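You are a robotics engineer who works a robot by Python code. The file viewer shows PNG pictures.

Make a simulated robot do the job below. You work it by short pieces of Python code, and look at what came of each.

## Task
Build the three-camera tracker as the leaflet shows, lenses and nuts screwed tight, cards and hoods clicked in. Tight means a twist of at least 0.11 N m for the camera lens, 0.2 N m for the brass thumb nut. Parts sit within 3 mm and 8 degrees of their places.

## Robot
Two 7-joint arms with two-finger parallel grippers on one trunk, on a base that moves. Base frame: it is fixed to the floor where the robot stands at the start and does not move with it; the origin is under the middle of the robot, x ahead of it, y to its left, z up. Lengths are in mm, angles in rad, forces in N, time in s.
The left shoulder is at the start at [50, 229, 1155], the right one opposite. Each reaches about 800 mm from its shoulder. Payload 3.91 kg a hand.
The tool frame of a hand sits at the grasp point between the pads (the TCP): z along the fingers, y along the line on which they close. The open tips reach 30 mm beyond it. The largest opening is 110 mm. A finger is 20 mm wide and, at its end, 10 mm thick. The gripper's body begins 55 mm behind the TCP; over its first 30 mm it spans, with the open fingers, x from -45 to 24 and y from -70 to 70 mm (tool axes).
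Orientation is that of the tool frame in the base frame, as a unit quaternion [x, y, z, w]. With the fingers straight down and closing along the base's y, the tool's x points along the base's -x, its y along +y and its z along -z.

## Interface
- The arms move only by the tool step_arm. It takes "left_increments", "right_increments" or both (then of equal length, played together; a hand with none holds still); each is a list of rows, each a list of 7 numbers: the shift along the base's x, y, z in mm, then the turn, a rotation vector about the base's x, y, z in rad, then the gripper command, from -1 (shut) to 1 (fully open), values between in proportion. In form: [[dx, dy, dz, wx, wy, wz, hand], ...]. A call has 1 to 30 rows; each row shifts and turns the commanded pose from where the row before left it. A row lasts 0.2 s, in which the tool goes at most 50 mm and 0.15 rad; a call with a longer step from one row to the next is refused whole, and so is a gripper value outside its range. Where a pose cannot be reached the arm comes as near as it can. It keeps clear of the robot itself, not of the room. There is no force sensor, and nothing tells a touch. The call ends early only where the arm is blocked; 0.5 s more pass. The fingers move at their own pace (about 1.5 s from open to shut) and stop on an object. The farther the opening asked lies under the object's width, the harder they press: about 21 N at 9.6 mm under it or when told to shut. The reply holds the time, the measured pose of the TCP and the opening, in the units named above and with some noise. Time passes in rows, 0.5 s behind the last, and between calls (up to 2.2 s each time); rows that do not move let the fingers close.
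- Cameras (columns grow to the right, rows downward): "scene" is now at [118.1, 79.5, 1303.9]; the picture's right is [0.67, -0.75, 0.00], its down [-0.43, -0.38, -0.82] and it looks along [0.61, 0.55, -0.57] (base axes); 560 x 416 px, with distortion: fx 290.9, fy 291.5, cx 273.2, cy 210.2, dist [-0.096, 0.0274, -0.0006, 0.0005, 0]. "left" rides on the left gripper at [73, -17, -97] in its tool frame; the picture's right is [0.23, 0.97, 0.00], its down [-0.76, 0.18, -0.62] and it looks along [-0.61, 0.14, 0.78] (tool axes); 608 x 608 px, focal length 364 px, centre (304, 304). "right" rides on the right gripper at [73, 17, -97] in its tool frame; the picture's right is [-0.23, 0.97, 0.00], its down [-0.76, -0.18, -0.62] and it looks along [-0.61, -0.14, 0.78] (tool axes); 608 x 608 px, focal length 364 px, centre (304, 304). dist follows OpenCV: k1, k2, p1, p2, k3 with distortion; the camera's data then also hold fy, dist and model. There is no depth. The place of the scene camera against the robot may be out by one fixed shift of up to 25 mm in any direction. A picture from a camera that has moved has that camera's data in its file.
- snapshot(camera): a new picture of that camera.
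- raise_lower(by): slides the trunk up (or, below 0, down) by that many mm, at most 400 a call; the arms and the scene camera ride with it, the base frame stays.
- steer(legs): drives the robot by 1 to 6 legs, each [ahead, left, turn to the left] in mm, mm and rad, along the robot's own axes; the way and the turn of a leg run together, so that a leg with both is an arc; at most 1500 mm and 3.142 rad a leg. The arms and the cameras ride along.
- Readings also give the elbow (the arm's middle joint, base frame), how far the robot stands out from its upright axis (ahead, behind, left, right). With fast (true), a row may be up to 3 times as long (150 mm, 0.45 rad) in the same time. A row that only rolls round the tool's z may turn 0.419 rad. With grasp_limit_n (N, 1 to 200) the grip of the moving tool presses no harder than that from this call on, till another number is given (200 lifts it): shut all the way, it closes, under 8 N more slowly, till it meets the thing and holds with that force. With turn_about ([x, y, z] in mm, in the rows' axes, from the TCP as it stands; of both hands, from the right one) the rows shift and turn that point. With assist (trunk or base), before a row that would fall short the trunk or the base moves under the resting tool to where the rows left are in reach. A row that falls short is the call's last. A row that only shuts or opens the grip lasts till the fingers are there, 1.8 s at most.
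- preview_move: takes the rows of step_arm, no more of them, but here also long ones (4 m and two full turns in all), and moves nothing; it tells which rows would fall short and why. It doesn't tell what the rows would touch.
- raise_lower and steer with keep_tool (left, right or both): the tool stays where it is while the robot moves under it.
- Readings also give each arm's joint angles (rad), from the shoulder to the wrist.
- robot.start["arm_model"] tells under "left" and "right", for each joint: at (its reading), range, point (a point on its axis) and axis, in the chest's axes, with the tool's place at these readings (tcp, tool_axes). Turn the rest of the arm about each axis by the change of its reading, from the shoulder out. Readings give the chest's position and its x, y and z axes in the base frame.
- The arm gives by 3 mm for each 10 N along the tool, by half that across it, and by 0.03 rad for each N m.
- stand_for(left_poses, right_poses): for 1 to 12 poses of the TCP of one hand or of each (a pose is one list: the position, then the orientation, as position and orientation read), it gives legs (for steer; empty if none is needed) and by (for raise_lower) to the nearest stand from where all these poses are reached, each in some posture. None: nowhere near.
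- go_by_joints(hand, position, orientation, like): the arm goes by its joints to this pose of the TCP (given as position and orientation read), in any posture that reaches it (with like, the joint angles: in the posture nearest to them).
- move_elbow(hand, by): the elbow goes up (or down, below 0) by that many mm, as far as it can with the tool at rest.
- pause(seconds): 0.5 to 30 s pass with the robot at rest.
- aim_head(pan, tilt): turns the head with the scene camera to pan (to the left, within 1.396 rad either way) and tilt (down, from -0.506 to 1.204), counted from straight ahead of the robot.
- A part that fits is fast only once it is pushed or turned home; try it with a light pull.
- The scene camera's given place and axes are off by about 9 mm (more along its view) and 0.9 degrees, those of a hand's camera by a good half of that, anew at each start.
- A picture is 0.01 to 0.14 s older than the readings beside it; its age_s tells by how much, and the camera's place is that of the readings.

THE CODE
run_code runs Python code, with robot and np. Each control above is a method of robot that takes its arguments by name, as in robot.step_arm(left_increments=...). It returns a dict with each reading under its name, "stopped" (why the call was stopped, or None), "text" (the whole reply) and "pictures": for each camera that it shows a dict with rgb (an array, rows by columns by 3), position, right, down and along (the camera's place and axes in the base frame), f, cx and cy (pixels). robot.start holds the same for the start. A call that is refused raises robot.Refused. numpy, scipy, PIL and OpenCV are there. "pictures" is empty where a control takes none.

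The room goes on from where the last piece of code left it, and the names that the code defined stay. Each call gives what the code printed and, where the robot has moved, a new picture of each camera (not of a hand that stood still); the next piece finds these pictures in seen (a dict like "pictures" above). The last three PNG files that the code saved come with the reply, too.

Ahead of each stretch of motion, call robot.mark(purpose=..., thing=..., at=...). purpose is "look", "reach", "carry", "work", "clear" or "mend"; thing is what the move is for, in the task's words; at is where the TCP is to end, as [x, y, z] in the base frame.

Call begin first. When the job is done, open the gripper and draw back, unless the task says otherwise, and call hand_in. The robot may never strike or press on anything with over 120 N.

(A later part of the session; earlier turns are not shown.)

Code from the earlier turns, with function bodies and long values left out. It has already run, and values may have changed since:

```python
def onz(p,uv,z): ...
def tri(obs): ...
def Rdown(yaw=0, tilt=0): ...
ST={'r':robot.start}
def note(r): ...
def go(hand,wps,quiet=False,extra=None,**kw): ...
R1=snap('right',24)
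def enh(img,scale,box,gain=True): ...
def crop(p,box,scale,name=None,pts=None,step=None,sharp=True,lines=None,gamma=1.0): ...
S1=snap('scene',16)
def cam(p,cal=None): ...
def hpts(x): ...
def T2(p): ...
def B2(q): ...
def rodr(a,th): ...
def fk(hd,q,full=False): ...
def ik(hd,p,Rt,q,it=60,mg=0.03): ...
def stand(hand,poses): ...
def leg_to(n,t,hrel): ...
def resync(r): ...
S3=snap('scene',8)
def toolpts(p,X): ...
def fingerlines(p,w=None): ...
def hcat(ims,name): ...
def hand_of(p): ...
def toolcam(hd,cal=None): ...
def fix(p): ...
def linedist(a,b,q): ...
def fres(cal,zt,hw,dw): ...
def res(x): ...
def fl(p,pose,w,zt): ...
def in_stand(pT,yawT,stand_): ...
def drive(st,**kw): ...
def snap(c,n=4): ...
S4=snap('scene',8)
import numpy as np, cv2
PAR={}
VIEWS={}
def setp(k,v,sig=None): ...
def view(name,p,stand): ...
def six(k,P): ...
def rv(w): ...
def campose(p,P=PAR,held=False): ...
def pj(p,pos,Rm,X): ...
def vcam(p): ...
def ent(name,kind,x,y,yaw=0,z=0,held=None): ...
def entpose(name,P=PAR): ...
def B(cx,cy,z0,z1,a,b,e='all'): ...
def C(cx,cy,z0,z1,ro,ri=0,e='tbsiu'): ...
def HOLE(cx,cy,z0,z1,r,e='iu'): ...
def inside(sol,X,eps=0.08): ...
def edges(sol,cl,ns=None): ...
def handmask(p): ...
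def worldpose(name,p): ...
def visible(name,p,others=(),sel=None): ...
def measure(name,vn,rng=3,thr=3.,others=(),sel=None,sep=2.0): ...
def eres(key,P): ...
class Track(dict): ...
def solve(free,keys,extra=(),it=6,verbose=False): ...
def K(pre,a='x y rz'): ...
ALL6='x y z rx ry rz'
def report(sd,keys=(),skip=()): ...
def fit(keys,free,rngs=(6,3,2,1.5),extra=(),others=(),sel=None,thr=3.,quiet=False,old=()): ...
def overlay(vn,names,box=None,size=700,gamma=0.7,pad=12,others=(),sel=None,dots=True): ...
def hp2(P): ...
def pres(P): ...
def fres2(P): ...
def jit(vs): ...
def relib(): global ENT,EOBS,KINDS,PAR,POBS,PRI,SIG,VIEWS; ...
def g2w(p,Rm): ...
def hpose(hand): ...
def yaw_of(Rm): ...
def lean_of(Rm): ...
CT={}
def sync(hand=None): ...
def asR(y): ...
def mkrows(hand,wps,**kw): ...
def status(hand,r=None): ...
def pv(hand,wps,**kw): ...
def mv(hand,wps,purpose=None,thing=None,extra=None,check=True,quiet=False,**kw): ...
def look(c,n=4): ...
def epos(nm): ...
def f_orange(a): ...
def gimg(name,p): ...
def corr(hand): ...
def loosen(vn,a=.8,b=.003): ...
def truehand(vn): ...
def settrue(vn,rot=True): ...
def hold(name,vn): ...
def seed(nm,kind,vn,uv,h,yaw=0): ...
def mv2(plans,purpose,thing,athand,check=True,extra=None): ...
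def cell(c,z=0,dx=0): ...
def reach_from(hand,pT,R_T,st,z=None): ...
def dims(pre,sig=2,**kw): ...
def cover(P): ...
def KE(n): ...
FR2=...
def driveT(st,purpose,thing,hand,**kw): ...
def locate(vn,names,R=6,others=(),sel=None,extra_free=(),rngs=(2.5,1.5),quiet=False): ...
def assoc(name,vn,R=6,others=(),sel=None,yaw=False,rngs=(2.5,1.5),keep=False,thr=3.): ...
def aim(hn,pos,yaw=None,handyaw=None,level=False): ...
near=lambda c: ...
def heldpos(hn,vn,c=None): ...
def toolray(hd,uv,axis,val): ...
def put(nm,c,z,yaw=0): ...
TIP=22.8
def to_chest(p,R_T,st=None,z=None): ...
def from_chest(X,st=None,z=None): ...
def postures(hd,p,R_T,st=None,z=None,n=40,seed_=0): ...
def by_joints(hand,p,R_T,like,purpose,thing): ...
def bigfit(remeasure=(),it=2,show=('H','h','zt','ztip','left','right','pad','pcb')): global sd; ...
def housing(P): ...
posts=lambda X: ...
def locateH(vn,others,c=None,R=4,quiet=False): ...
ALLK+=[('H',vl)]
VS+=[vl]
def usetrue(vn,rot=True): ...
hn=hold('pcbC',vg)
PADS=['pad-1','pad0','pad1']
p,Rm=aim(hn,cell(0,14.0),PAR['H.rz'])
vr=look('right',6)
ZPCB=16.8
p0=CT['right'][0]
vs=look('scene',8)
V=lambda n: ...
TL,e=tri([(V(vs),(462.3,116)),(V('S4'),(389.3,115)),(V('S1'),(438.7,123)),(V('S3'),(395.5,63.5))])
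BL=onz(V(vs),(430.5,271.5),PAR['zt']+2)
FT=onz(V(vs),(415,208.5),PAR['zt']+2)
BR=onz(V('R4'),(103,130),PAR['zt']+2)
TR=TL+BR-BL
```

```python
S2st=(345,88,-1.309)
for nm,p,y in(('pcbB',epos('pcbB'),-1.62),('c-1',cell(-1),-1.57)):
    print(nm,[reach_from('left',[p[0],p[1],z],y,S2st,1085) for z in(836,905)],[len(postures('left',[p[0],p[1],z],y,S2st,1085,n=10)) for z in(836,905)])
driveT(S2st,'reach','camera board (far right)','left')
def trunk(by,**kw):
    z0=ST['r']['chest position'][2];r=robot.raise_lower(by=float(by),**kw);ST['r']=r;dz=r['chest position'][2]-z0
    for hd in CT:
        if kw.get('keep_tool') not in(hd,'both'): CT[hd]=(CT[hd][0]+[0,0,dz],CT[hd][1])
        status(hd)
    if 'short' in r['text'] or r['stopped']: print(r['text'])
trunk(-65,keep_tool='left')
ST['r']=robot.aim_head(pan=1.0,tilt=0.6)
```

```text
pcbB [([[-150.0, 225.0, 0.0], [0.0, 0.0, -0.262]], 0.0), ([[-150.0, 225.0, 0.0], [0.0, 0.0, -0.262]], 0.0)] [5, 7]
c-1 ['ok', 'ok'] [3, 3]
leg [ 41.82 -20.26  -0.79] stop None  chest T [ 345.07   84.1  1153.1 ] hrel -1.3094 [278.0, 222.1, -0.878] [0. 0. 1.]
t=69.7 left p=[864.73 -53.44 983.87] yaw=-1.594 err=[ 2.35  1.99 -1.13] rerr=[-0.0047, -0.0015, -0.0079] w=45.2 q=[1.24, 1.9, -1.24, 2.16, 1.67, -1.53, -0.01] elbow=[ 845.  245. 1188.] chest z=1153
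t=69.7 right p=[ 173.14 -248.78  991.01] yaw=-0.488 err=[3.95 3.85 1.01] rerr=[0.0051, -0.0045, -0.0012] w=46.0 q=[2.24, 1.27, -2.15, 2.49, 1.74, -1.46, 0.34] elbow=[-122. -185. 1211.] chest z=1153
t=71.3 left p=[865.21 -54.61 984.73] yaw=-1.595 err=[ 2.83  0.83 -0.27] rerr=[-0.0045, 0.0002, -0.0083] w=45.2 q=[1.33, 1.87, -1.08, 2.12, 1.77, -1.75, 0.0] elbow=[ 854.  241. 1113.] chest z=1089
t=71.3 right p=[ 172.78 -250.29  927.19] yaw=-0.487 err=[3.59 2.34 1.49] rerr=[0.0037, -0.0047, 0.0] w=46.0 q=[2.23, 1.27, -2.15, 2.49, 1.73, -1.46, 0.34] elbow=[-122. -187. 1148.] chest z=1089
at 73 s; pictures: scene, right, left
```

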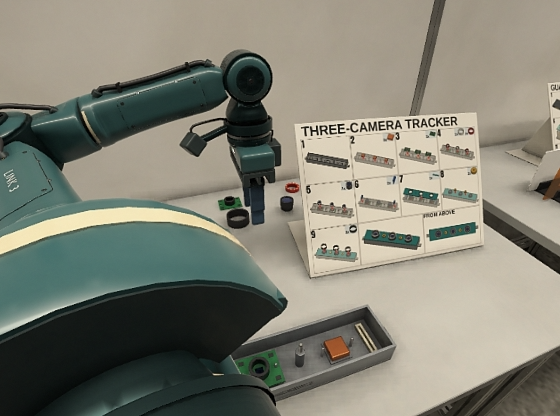

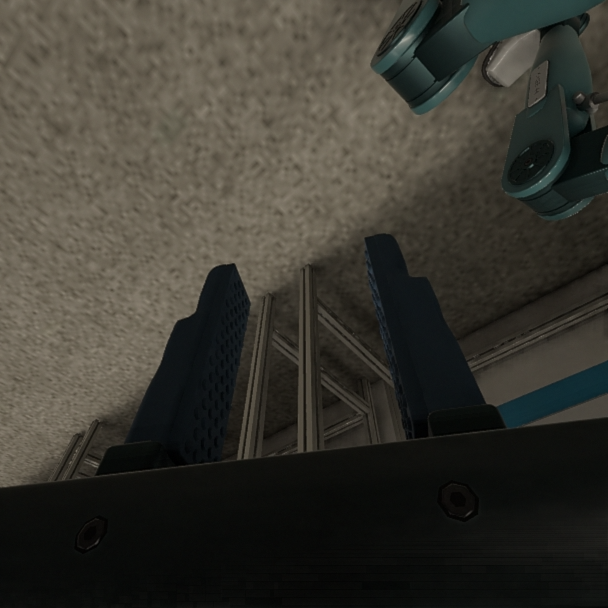

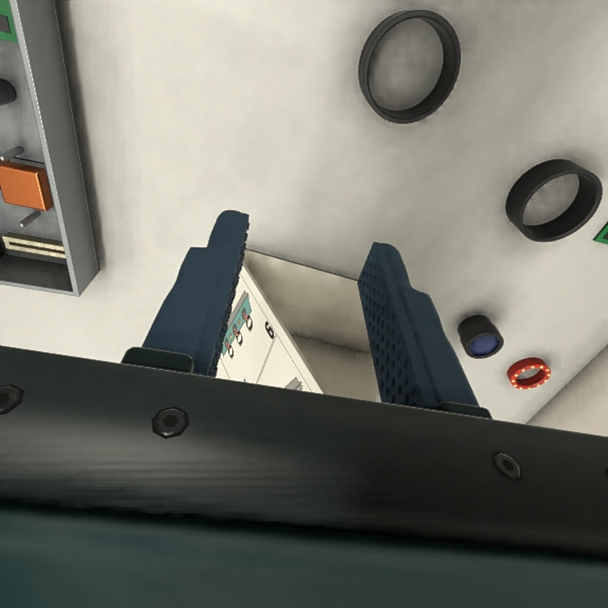

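```python
vl=look('left',4);locate(vl,['H','hoodA','hoodB','lensC','redB'],R=6,others=PADS+['pcb0'],extra_free=K('st3','x y rz'));ALLK+=[(n,vl) for n in['H','hoodA','hoodB','lensC','redB']];VS+=[vl];usetrue(vl)
vr=look('right',2);CT['right']=hpose('right')
mv('left',[([1000,-50,990],Rdown(-1.57,0.3)),([1110,-85,995],Rdown(-1.57,0.72))],'look','nut and hood behind the leaflet',v=35)
vl=look('left',8)
crop(VIEWS[vl],(0,0,608,420),2.4,'a.png',gamma=0.8,step=50)
```

```text
l32 shift [-0.11  0.11  0.6 ] [0.0012, -0.0014, 0.0004] sd [0.74 0.75 0.11]
st3.x=-0.69(0.76) st3.y=0.70(1.12) st3.rz=0.0011(0.0019)
H/l32:440,0.33 hoodA/l32:301,0.24 hoodB/l32:315,0.57 lensC/l32:92,0.27 redB/l32:175,0.30
t=75.1 left p=[1109.32  -83.66  995.25] yaw=-1.569 err=[-0.68  1.34  0.25] rerr=[-0.003, 0.001, 0.0005] w=45.2 q=[1.46, 1.76, -1.31, 1.13, 2.09, -1.27, -0.93] elbow=[ 868.  211. 1096.] chest z=1085
at 75 s; pictures: scene, left, a.png
```

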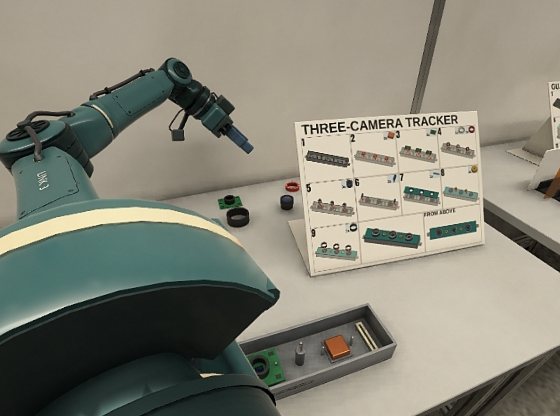

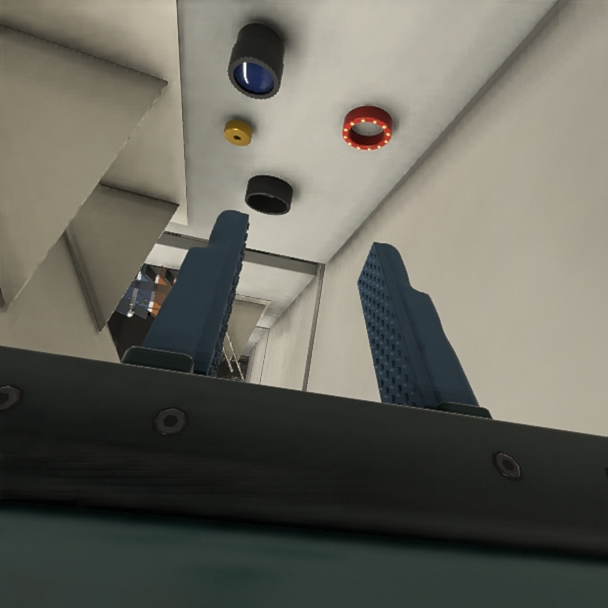

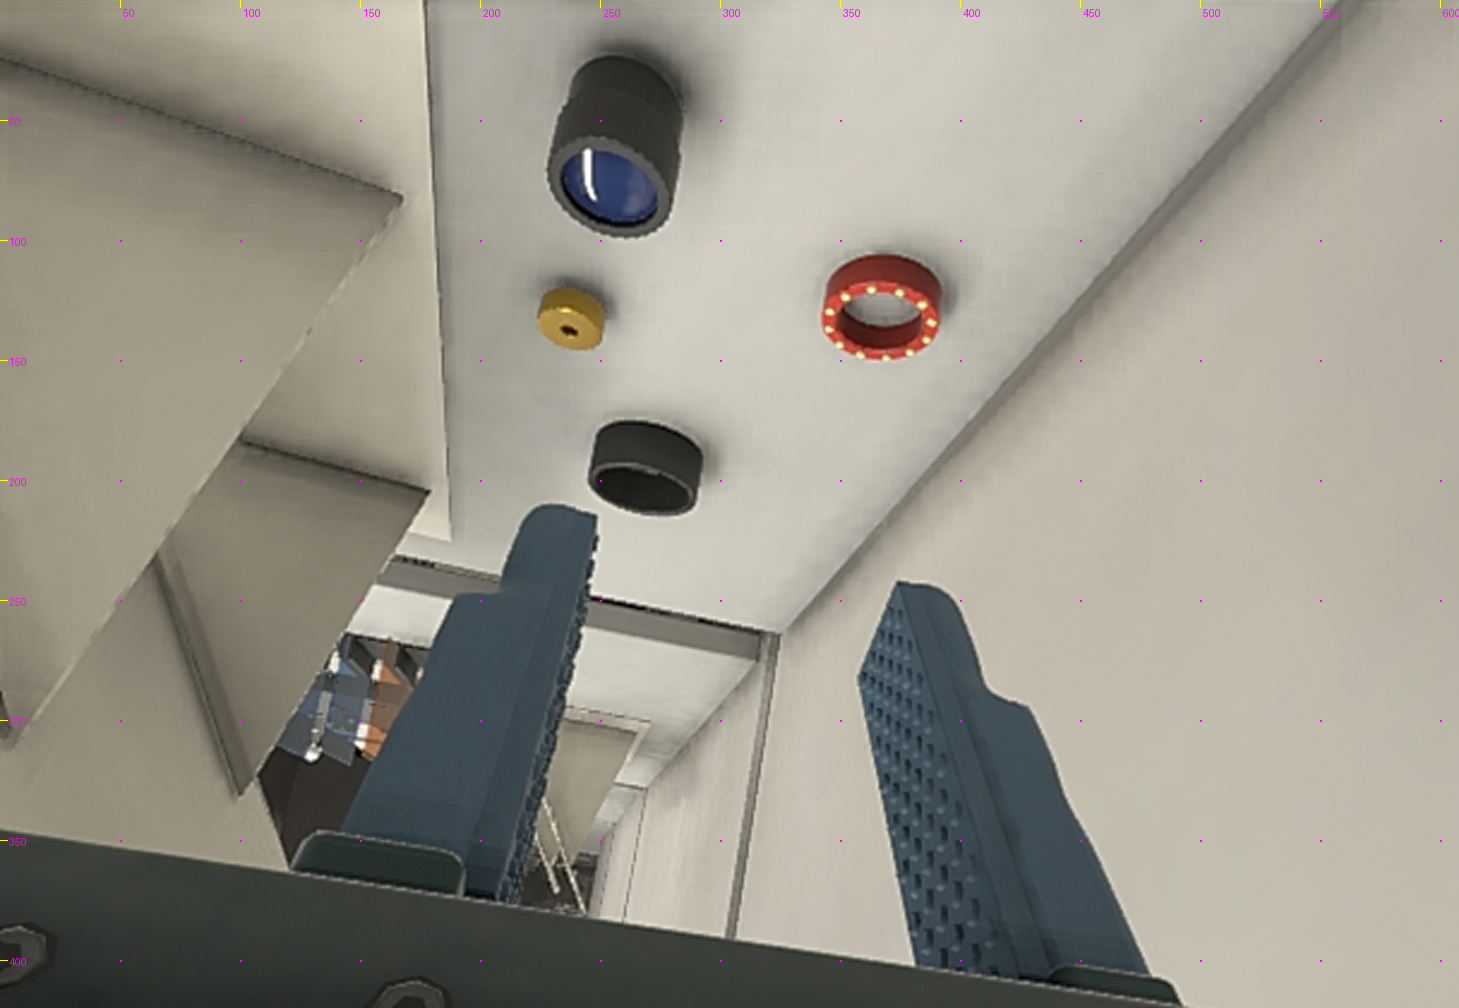

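```python
vb=vl
ALLK+=locate(vb,['redB','lensC'],R=5);VS+=[vb]
seed('nutB','nut',vb,(237,137),10);seed('hoodC','hood',vb,(267,203),22)
for n in('nutB','hoodC'): print(n,assoc(n,vb,R=4,keep=True))
for uv in[(167.5,83),(0,24),(179,204),(101,184),(187.5,224.5),(177,0),(323,263),(246,249)]: print(uv,onz(V(vb),uv,PAR['zt']+2))
hcat([overlay(vb,['lensC','nutB','hoodC','redB'],box=(200,10,410,225),size=1000)],'a.png')
```

```text
l34 shift [-0.35 -4.29  0.63] [-0.0033, 0.0031, 0.0045] sd [0.51 0.39 0.5 ]

redB/l34:180,0.21 lensC/l34:130,0.65
nutB [1051.94 -295.62    0.      0.      0.      0.  ]
hoodC [1091.82 -397.38    0.      0.      0.      0.  ]
(167.5, 83) [ 992.47 -257.45  809.53]
(0, 24) [ 873.74 -242.55  809.53]
(179, 204) [ 963.61 -511.75  809.53]
(101, 184) [ 856.03 -501.88  809.53]
(187.5, 224.5) [ 965.5  -594.35  809.53]
(177, 0) [1012.3  -179.58  809.53]
(323, 263) [1220.64 -649.11  809.53]
(246, 249) [1068.42 -662.9   809.53]
at 75 s; pictures: a.png
```

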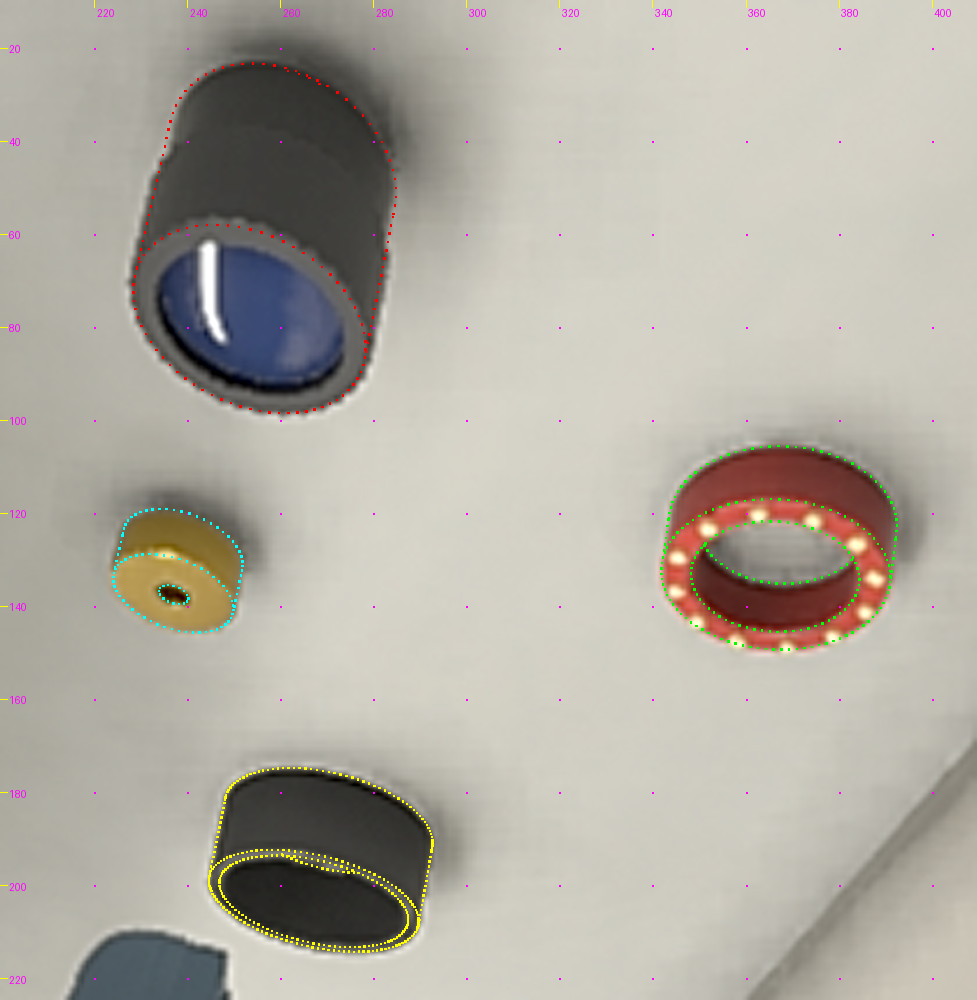

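```python
ALLK+=[('nutB',vb),('hoodC',vb)];FR2+=K('nutB','x y')+K('hoodC','x y')
report(solve(sum([K(n,'x y') for n in('nutB','hoodC','redB','lensC')],[])+jit([vb,'l32','S4','s6'])+K('st3',ALL6),[k for k in ALLK if k[1] in(vb,'l32','S4','s6')]))
usetrue(vb);pB=epos('pcbB')
mv('left',[([pB[0]-8,pB[1]-5,915],Rdown(-1.6,0.15),None,30),([pB[0],pB[1],866],-np.pi/2+PAR['pcbB.rz'],None,20)],'reach','camera board (far right)')
vl=look('left',6);print(assoc('pcbB',vl,R=5,yaw=True))
N3=locate(vl,['pcbB'],R=5,extra_free=['pcbB.rz'])
overlay(vl,['pcbB','lensC','hoodA','redB'],box=(0,0,608,430),size=1100).save('a.png')
```

```text
nutB.x=1051.69(0.26) nutB.y=-294.54(0.40) hoodC.x=1090.85(0.39) hoodC.y=-396.13(0.61) redB.x=1162.79(0.20) redB.y=-243.67(0.20) lensC.x=1067.43(0.14) lensC.y=-190.70(0.14) st3.x=-0.37(0.64) st3.y=-0.01(1.05) st3.z=0.32(0.51) st3.rx=-0.0001(0.0007) st3.ry=-0.0002(0.0006) st3.rz=-0.0022(0.0015)
t=77.4 left p=[1148.38  -50.84  866.2 ] yaw=-1.626 err=[0.31 1.48 0.2 ] rerr=[0.0008, 0.004, -0.001] w=45.2 q=[1.28, 1.39, -1.31, 0.68, 1.56, -1.52, -1.03] elbow=[ 889.  103. 1073.] chest z=1089
[1148.11  -55.18    0.      0.      0.     -0.03]
l35 shift [ 0.06  1.65 -0.89] [0.0032, 0.0003, 0.0004] sd [0.4  0.36 0.31]
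pcbB.rz=-0.0342(0.0040)
pcbB/l35:246,0.17
at 77 s; pictures: scene, left, a.png
```

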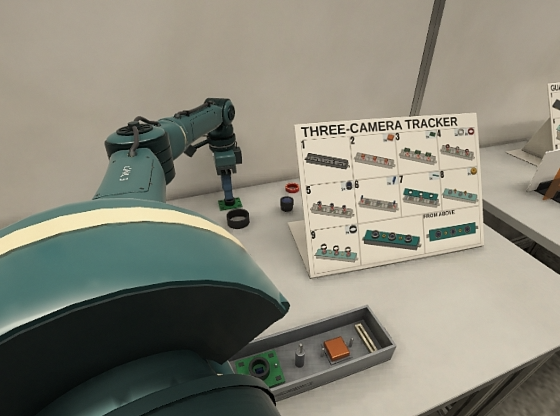

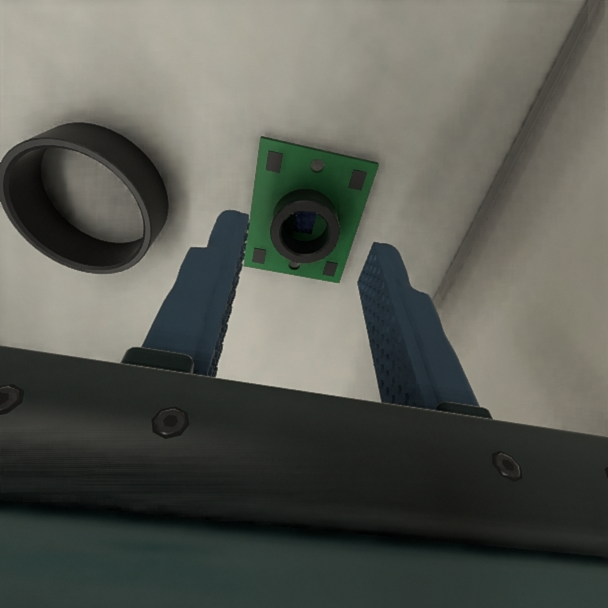

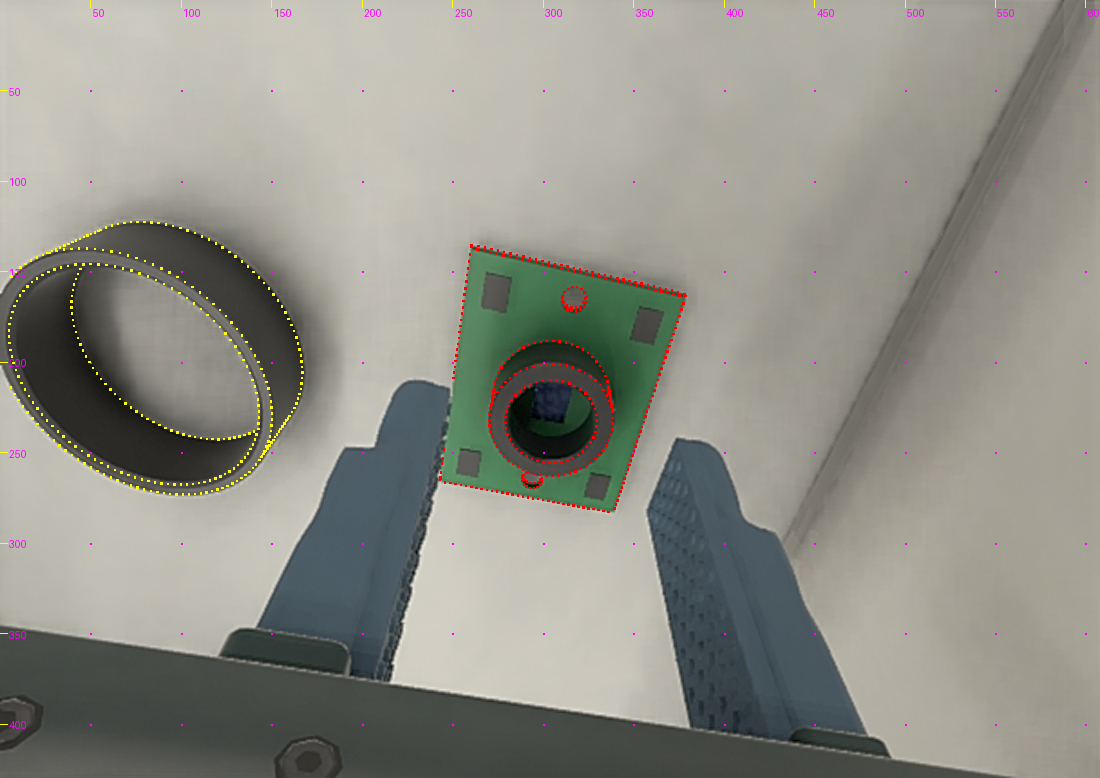

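```python
N3=locate(vl,['pcbB','hoodA'],R=4,extra_free=K('pcbB'));ALLK+=N3;VS+=[vl];usetrue(vl)
def pick_pcb(hand,nm,yaw0,thing):
    pB=epos(nm)
    mv(hand,[([pB[0],pB[1],PAR['zt']+TIP+5.3],yaw0+PAR[nm+'.rz'],None,10)],'reach',thing,quiet=True)
    mv(hand,[(None,None,20)],'work','grip the camera board')
    vg=look(hand,6);locate(vg,[nm],R=3,extra_free=[nm+'.rz']);hn=hold(nm,vg);PAR[hn+'.rx']=PAR[hn+'.ry']=0;usetrue(vg,False);return hn
hn=pick_pcb('left','pcbB',-np.pi/2,'camera board (far right)')
p0=CT['left'][0];p,Rm=aim(hn,cell(-1,44),PAR['H.rz'])
mv('left',[([p0[0]-2,p0[1],870],None,None,25),([p0[0]-70,p0[1]+10,902],None),([800,-50,905],Rm),([p[0]+12,p[1]+10,902],None),(p,None,None,15)],'carry','camera board to the right pins')
vl=look('left',6);print(assoc(hn,vl,R=1,yaw=True,keep=True))
locateH(vl,[hn,'pcb0']+PADS,R=6);heldpos(hn,vl,-1)
overlay(vl,['H',hn],box=(170,0,480,400),size=1100,others=[hn]+PADS).save('a.png')
```

```text
l35 shift [-0.22  1.92 -1.89] [-0.0016, 0.0005, -0.0023] sd [0.31 0.31 0.23]
pcbB.x=1147.48(0.11) pcbB.y=-52.49(0.28) pcbB.rz=-0.0383(0.0039)
pcbB/l35:243,0.23 hoodA/l35:275,0.41
t=79.5 left p=[1147.47  -54.27  836.66] yaw=-1.606 err=[-0.01 -1.77  1.04] rerr=[0.0063, -0.0073, 0.0029] w=29.2 q=[1.2, 1.37, -1.32, 0.67, 1.61, -1.44, -1.0] elbow=[ 887.   96. 1062.] chest z=1089
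l36 shift [-0.16  1.27  0.27] [0.0001, 0.0006, 0.0001] sd [0.36 0.26 0.26]
pcbB.rz=-0.0303(0.0039)
pcbB/l36:237,0.25
pcbBh [-0.307, 0.007, -29.396, -0.006, -0.007, 1.576]
t=83.3 left p=[ 666.28 -126.64  878.8 ] yaw=-1.582 err=[-1.19  0.73 -2.12] rerr=[0.0024, -0.0046, -0.0022] w=28.7 q=[1.29, 1.3, -1.36, 2.47, 1.48, -1.6, 0.89] elbow=[ 891.   77. 1066.] chest z=1089
[ -0.2    0.07 -29.4    0.     0.     1.58]
l37 shift [0.64 1.58 0.5 ] [0.0001, -0.0016, 0.0016] sd [0.23 0.16 0.16] res 0.52
pcbBh in housing axes [-0.04  2.32 42.4 ] yaw 0.001 lean [-0.006, -0.003]
at 83 s; pictures: scene, left, a.png
```

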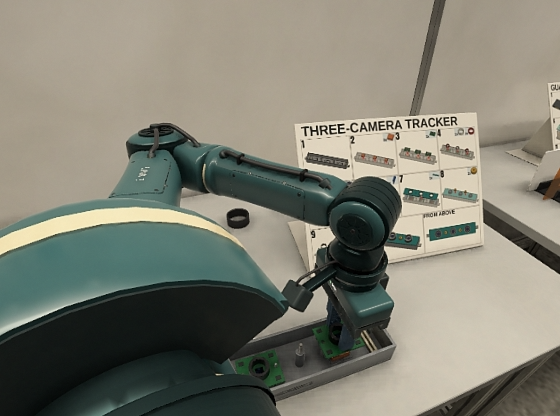

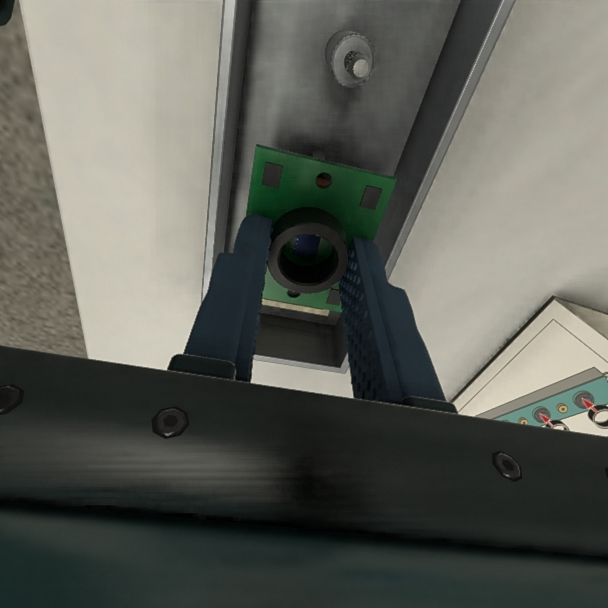

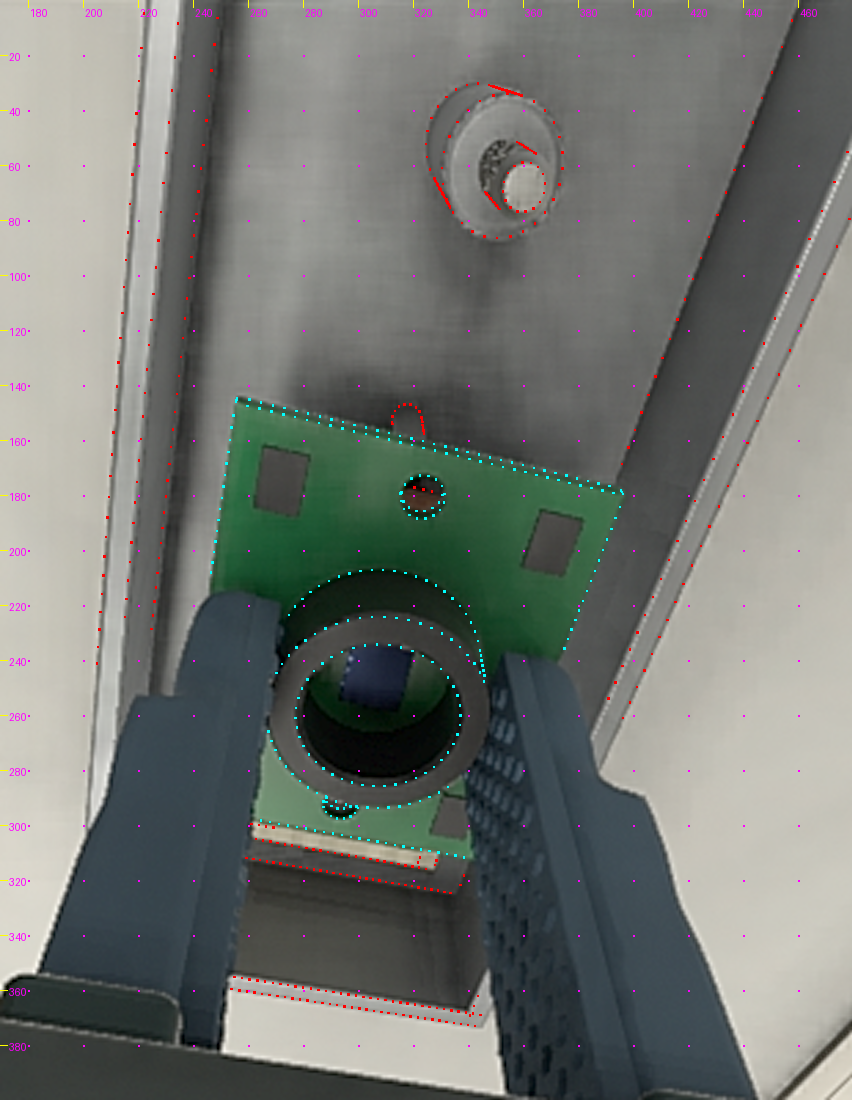

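```python
def place_pcb(hand,hn,c,vn,oth,thing):
    usetrue(vn);p,Rm=aim(hn,cell(c,25.8),PAR['H.rz'])
    mv(hand,[(p+[0,0,7],Rm,None,6),(p,Rm,None,5)],'carry',thing,ease=False,quiet=True)
    v1=look(hand,6);locateH(v1,[hn]+oth,c,R=3);q=heldpos(hn,v1,c)
    if np.hypot(q[0],q[1])>1.5: overlay(v1,['H',hn],box=(200,0,440,380),size=1000,others=[hn]+oth).save('a.png');raise RuntimeError('off')
    usetrue(v1,False);p,Rm=aim(hn,cell(c,15.3),PAR['H.rz'])
    mv(hand,[(p+[0,0,8.7],Rm,None,3),(p,Rm,None,3.5)],'carry',thing,ease=False)
    v2=look(hand,6);print(assoc(hn,v2,R=1,yaw=True));locateH(v2,[hn]+oth,c,R=3);heldpos(hn,v2,c)
    hcat([overlay(v,['H',hn],box=(220,120,420,330),size=650,others=[hn]+oth) for v in(v1,v2)],'a.png');return v2
vl=place_pcb('left',hn,-1,vl,PADS+['pcb0'],'camera board onto the right pins')
```

```text
l38 shift [-0.57  2.52 -0.01] [-0.0012, 0.0006, 0.001] sd [0.23 0.16 0.15] res 0.35
pcbBh in housing axes [ 0.61 -0.03 26.6 ] yaw 0.001 lean [-0.003, -0.002]
t=85.5 left p=[ 666.87 -128.56  854.79] yaw=-1.582 err=[-0.54 -1.29  2.56] rerr=[0.0009, -0.0031, -0.0008] w=28.7 q=[1.23, 1.29, -1.4, 2.45, 1.39, -1.54, 0.88] elbow=[ 884.   74. 1054.] chest z=1089
[ -0.2    0.04 -29.4    0.     0.     1.58]
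l39 shift [-0.42  1.31  0.1 ] [0.0044, -0.0026, 0.0011] sd [0.2  0.14 0.15] res 0.27
pcbBh in housing axes [-0.46  0.63 17.71] yaw 0.000 lean [-0.006, -0.005]
at 86 s; pictures: scene, left, a.png
```

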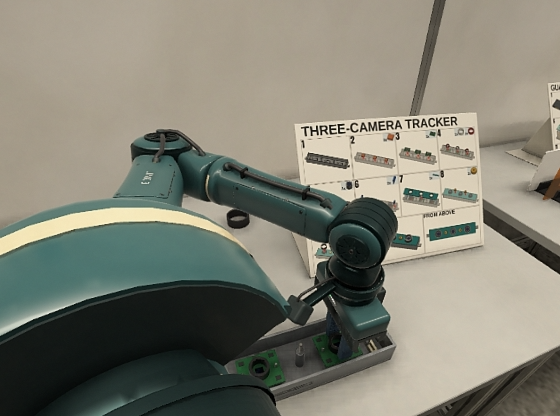

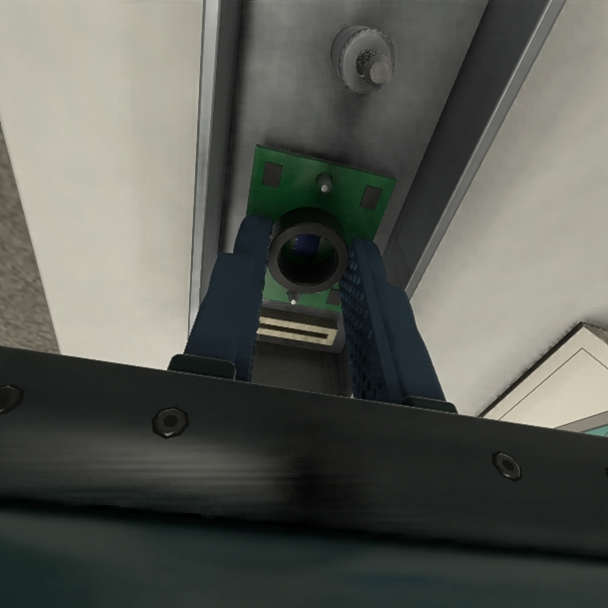

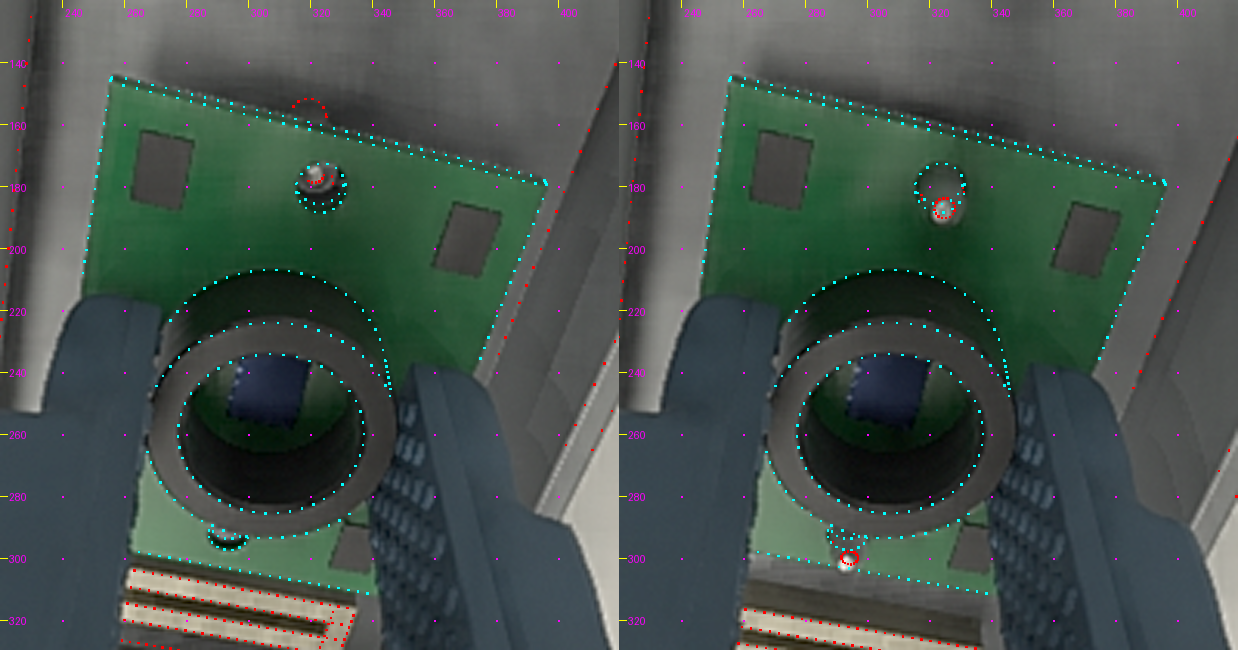

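```python
ent('pcb-1','pcb',0,0);put('pcb-1',-1,ZPCB)
def letgo(hand,w,thing,up=2.0):
    p0=CT[hand][0];mv(hand,[(p0+[0,0,up],None,None,3),(None,None,w)] if up else [(None,None,w)],'clear',thing,quiet=True,ease=False)
letgo('left',38,'camera board on the right pins')
v=look('left',4);locateH(v,PADS+['pcb-1'],-1,R=2);fit([('pcb-1',v)],K('pcb-1',ALL6),rngs=(2,1.5),others=['H'])
p0=CT['left'][0];pA=epos('pcbA')
mv('left',[([p0[0],p0[1],900],None,None,25),([780,-40,910],None,46),([pA[0]-30,pA[1]-12,895],-np.pi/2+PAR['pcbA.rz']),([pA[0],pA[1],866],None,None,20)],'reach','camera board (far middle)')
vl=look('left',6);N3=locate(vl,['pcbA','hoodA'],R=5,extra_free=K('pcbA'));usetrue(vl)
overlay(vl,['pcbA','hoodA'],box=(100,80,500,400),size=800).save('a.png')
```

```text
l40 shift [0.14 1.48 0.78] [-0.0006, -0.0014, 0.0011] sd [0.21 0.18 0.14] res 0.29
pcb-1.x=667.43(0.08) pcb-1.y=-126.73(0.13) pcb-1.z=17.15(0.21) pcb-1.rx=0.0102(0.0056) pcb-1.ry=-0.0016(0.0067) pcb-1.rz=-0.0054(0.0039)
pcb-1/l40:268,0.25
t=90.1 left p=[1110.49  118.68  865.13] yaw=-1.522 err=[ 0.06 -1.88 -0.87] rerr=[-0.0017, 0.0041, 0.0031] w=46.0 q=[1.36, 1.92, -1.59, 1.16, 1.73, -1.4, -0.98] elbow=[ 842.  256. 1104.] chest z=1088
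l41 shift [ 0.   -0.    0.24] [-0.0011, -0.0002, 0.0] sd [0.8  0.8  0.29]
pcbA.x=1110.34(0.92) pcbA.y=119.56(0.89) pcbA.rz=0.0436(0.0040)
pcbA/l41:243,0.13
at 90 s; pictures: scene, left, a.png
```

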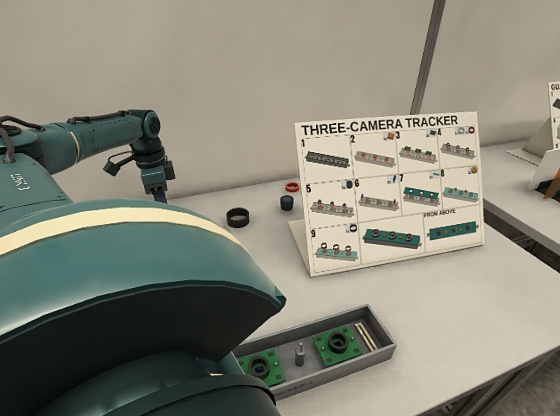

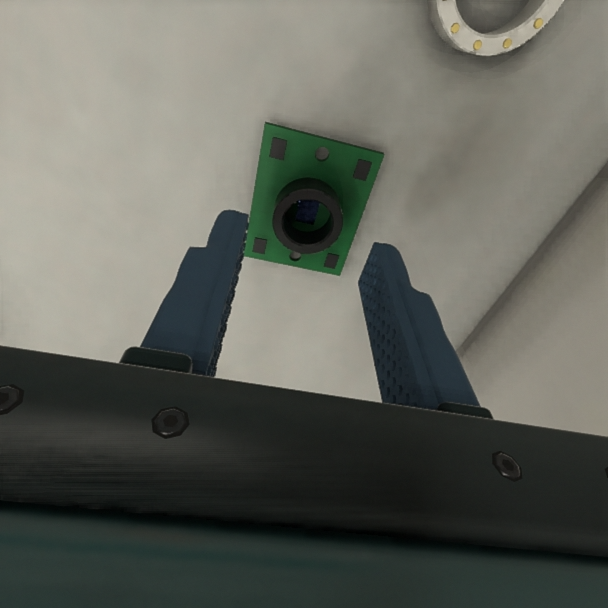

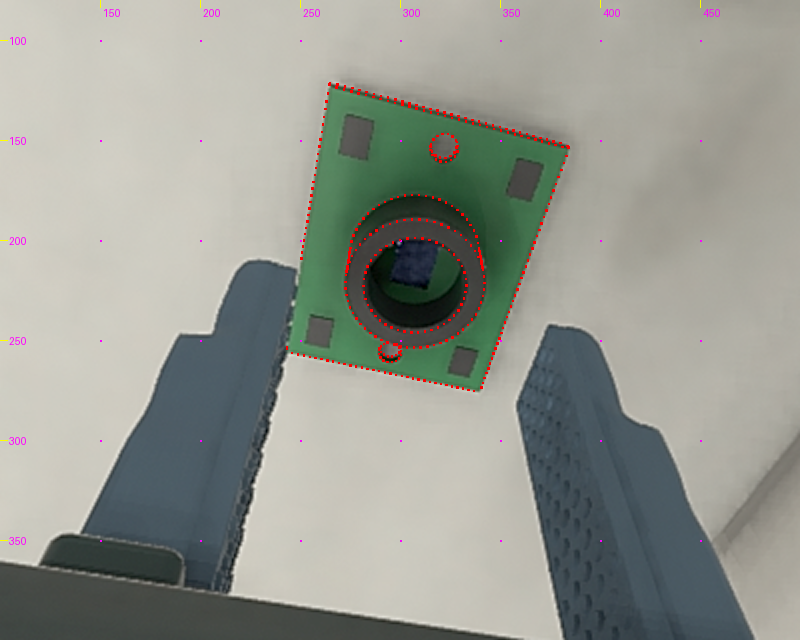

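```python
hn=pick_pcb('left','pcbA',-np.pi/2,'camera board (far middle)')
p0=CT['left'][0]
mv('left',[([p0[0]-2,p0[1],870],None,None,25),([p0[0]-170,p0[1],905],-np.pi/2)],'carry','camera board to the left pins')
S3st=(345,352,-1.309)
driveT(S3st,'carry','camera board to the left pins','left',keep_tool='left')
p,Rm=aim(hn,cell(1,44),PAR['H.rz'])
mv('left',[([p[0]+12,p[1],902],Rm),(p,None,None,15)],'carry','camera board to the left pins')
vl=look('left',6);print(assoc(hn,vl,R=1,yaw=True,keep=True))
locateH(vl,[hn,'pcb0','pcb-1']+PADS,R=7);heldpos(hn,vl,1)
overlay(vl,['H',hn],box=(170,0,480,400),size=1100,others=[hn]+PADS).save('a.png')
```

```text
t=92.1 left p=[1110.21  118.75  837.33] yaw=-1.532 err=[-0.13 -0.81  1.7 ] rerr=[0.0066, -0.0005, -0.0044] w=29.2 q=[1.36, 1.89, -1.69, 1.14, 1.76, -1.31, -1.0] elbow=[ 849.  248. 1102.] chest z=1088
l42 shift [ 0.07  0.79 -0.32] [-0.0001, 0.0004, 0.0003] sd [0.36 0.26 0.26]
pcbA.rz=0.0431(0.0040)
pcbA/l42:244,0.22
pcbAh [0.177, 0.071, -29.485, -0.0, -0.007, 1.574]
t=94.0 left p=[939.98 118.87 904.19] yaw=-1.576 err=[-0.28 -0.67 -0.81] rerr=[0.0065, -0.0062, -0.0056] w=29.2 q=[1.36, 2.37, -1.5, 2.01, 1.66, -1.44, -0.61] elbow=[ 748.  354. 1132.] chest z=1088
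leg [-257.16   68.96    0.  ] stop None  chest T [ 341.9   353.78 1085.1 ] hrel -1.309 [164.3, 459.8, -0.878] [-0.  0.  1.]
t=99.8 left p=[937.64 122.14 904.93] yaw=-1.571 err=[0. 0. 0.] rerr=[0.0, 0.0, 0.0] w=29.2 q=[1.27, 1.54, -1.23, 1.7, 1.56, -1.61, -0.11] elbow=[ 884.  415. 1084.] chest z=1085
t=99.8 right p=[171.94  17.96 926.15] yaw=-0.486 err=[ 2.16 -0.19 -0.61] rerr=[-0.0005, -0.0012, -0.0013] w=46.0 q=[2.23, 1.27, -2.14, 2.49, 1.74, -1.47, 0.34] elbow=[-125.   83. 1144.] chest z=1085
t=102.0 left p=[669.06 120.66 878.81] yaw=-1.581 err=[ 0.63 -2.02 -2.2 ] rerr=[-0.0008, 0.0031, -0.0022] w=29.2 q=[1.22, 1.25, -1.26, 2.4, 1.48, -1.63, 0.86] elbow=[ 884.  333. 1050.] chest z=1086
[  0.24   0.06 -29.48   0.     0.     1.57]
l43 shift [0.03 1.8  1.  ] [0.0019, -0.0005, 0.0013] sd [0.31 0.26 0.2 ] res 0.35
pcbAh in housing axes [ 0.71 -0.03 42.67] yaw -0.001 lean [0.003, -0.001]
at 102 s; pictures: scene, right, left, a.png
```

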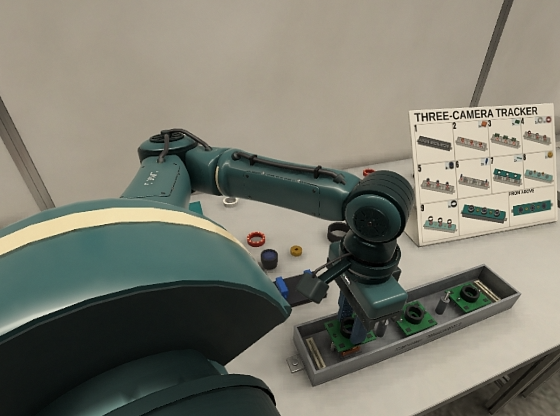

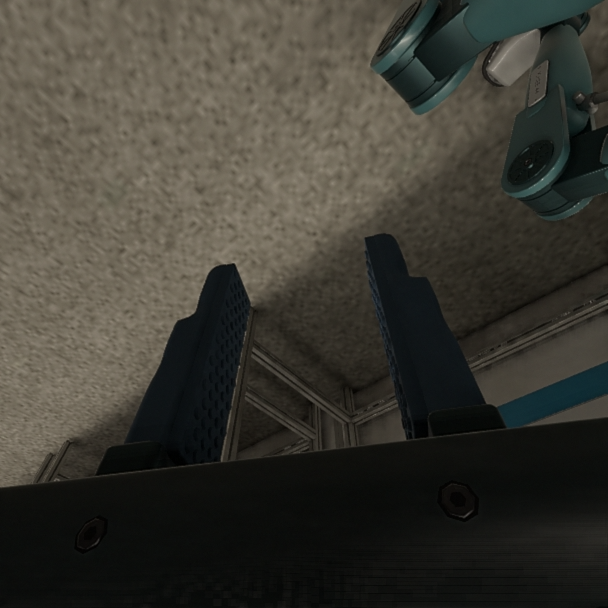

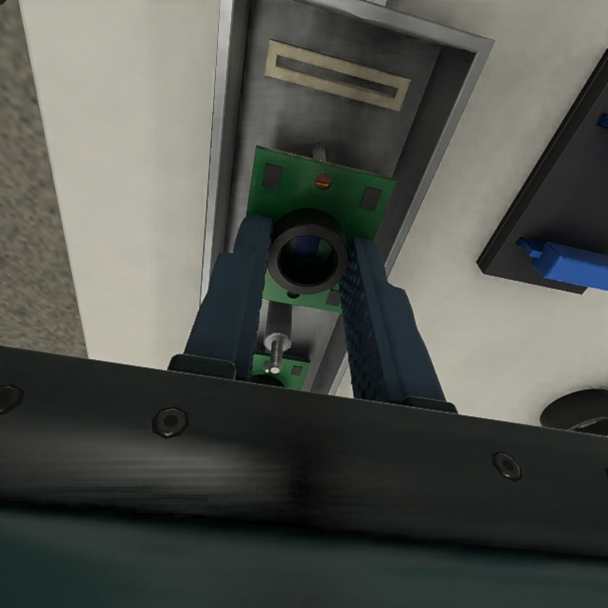

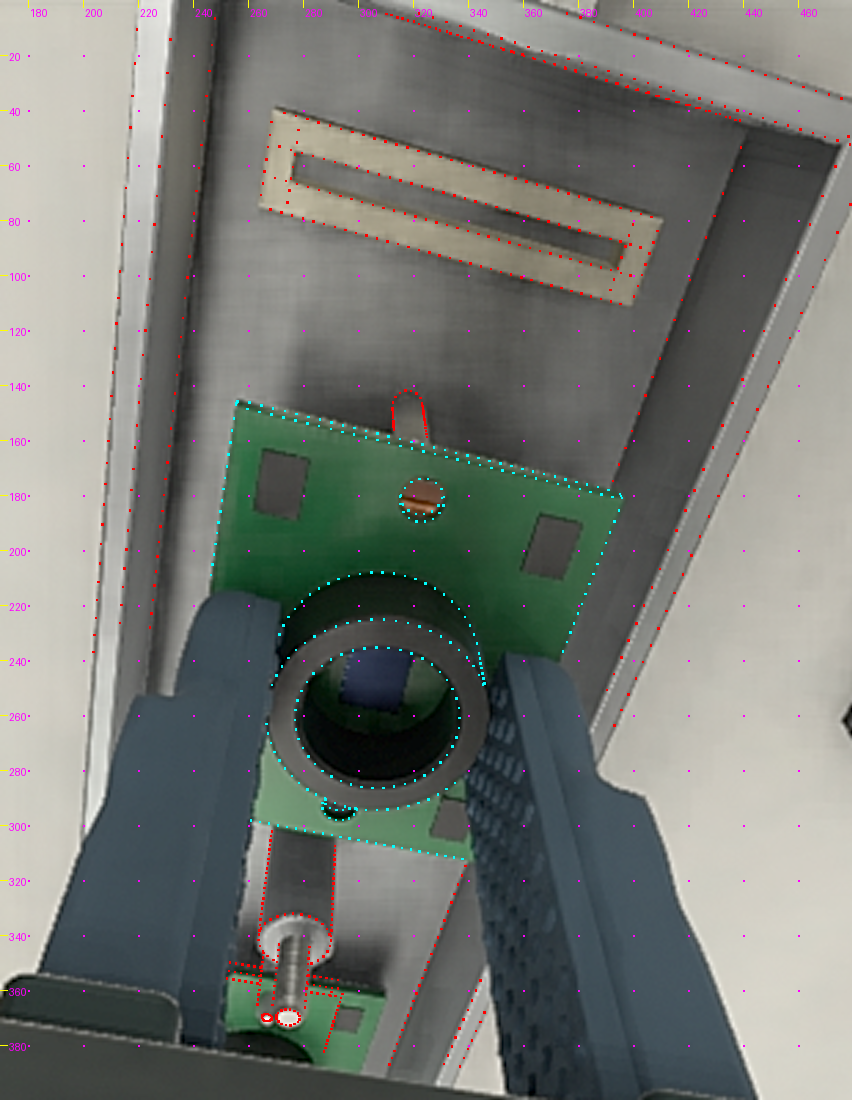

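```python
vl=place_pcb('left',hn,1,vl,PADS+['pcb0','pcb-1'],'camera board onto the left pins')
```

```text
l44 shift [0.26 1.18 0.72] [0.0015, 0.001, -0.0015] sd [0.28 0.22 0.17] res 0.39
pcbAh in housing axes [ 0.7   0.03 26.3 ] yaw -0.002 lean [-0.004, 0.002]
t=104.3 left p=[668.1  121.69 854.2 ] yaw=-1.580 err=[-0.34 -1.05  1.89] rerr=[-0.003, -0.0044, -0.0018] w=29.2 q=[1.16, 1.24, -1.31, 2.39, 1.39, -1.58, 0.87] elbow=[ 881.  330. 1046.] chest z=1086
[  0.33   0.05 -29.48   0.     0.     1.57]
l45 shift [0.2  1.37 0.05] [0.0005, 0.0016, 0.0003] sd [0.25 0.2  0.15] res 0.39
pcbAh in housing axes [-0.19  0.3  17.17] yaw -0.002 lean [-0.003, 0.002]
at 104 s; pictures: scene, left, a.png
```

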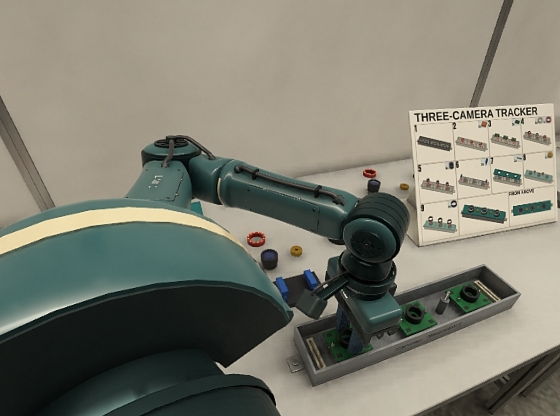

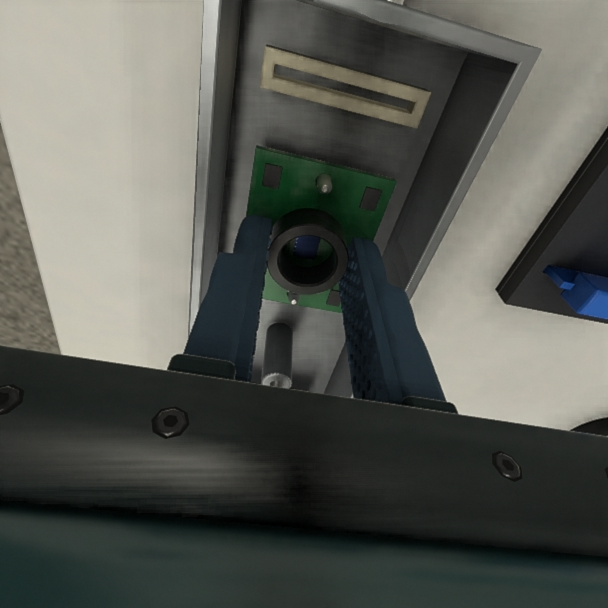

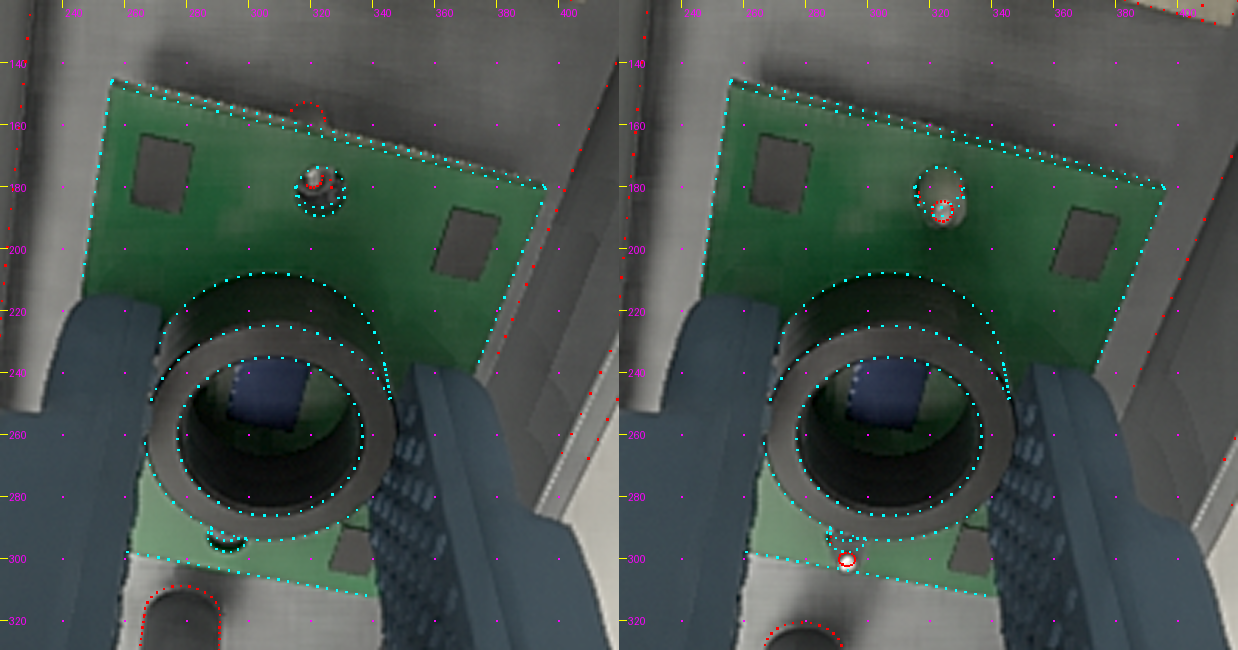

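```python
ZPCB=17.0
ent('pcb1','pcb',0,0)
for c in(-1,0,1): put('pcb%d'%c,c,ZPCB)
PCBS=['pcb-1','pcb0','pcb1']
letgo('left',38,'camera board on the left pins')
p0=CT['left'][0];pW=epos('white')
mv('left',[([p0[0],p0[1],900],None,None,25),([790,150,908],None,58),([pW[0]-30,pW[1]-5,893],-1.3),([pW[0],pW[1],862],None,None,20)],'reach','white ring')
vl=look('left',6);N3=locate(vl,['white'],R=5);usetrue(vl)
overlay(vl,['white'],box=(200,100,420,320),size=800).save('a.png')
```

```text
t=108.7 left p=[1143.43  211.26  861.38] yaw=-1.302 err=[-1.84 -1.83 -0.62] rerr=[-0.0054, -0.0033, -0.0023] w=58.0 q=[1.22, 1.39, -1.22, 0.71, 1.53, -1.52, -0.68] elbow=[ 886.  374. 1066.] chest z=1086
l46 shift [0.23 0.57 0.71] [0.0016, -0.0009, 0.0005] sd [0.38 0.35 0.31]

white/l46:189,0.16
at 109 s; pictures: scene, left, a.png
```

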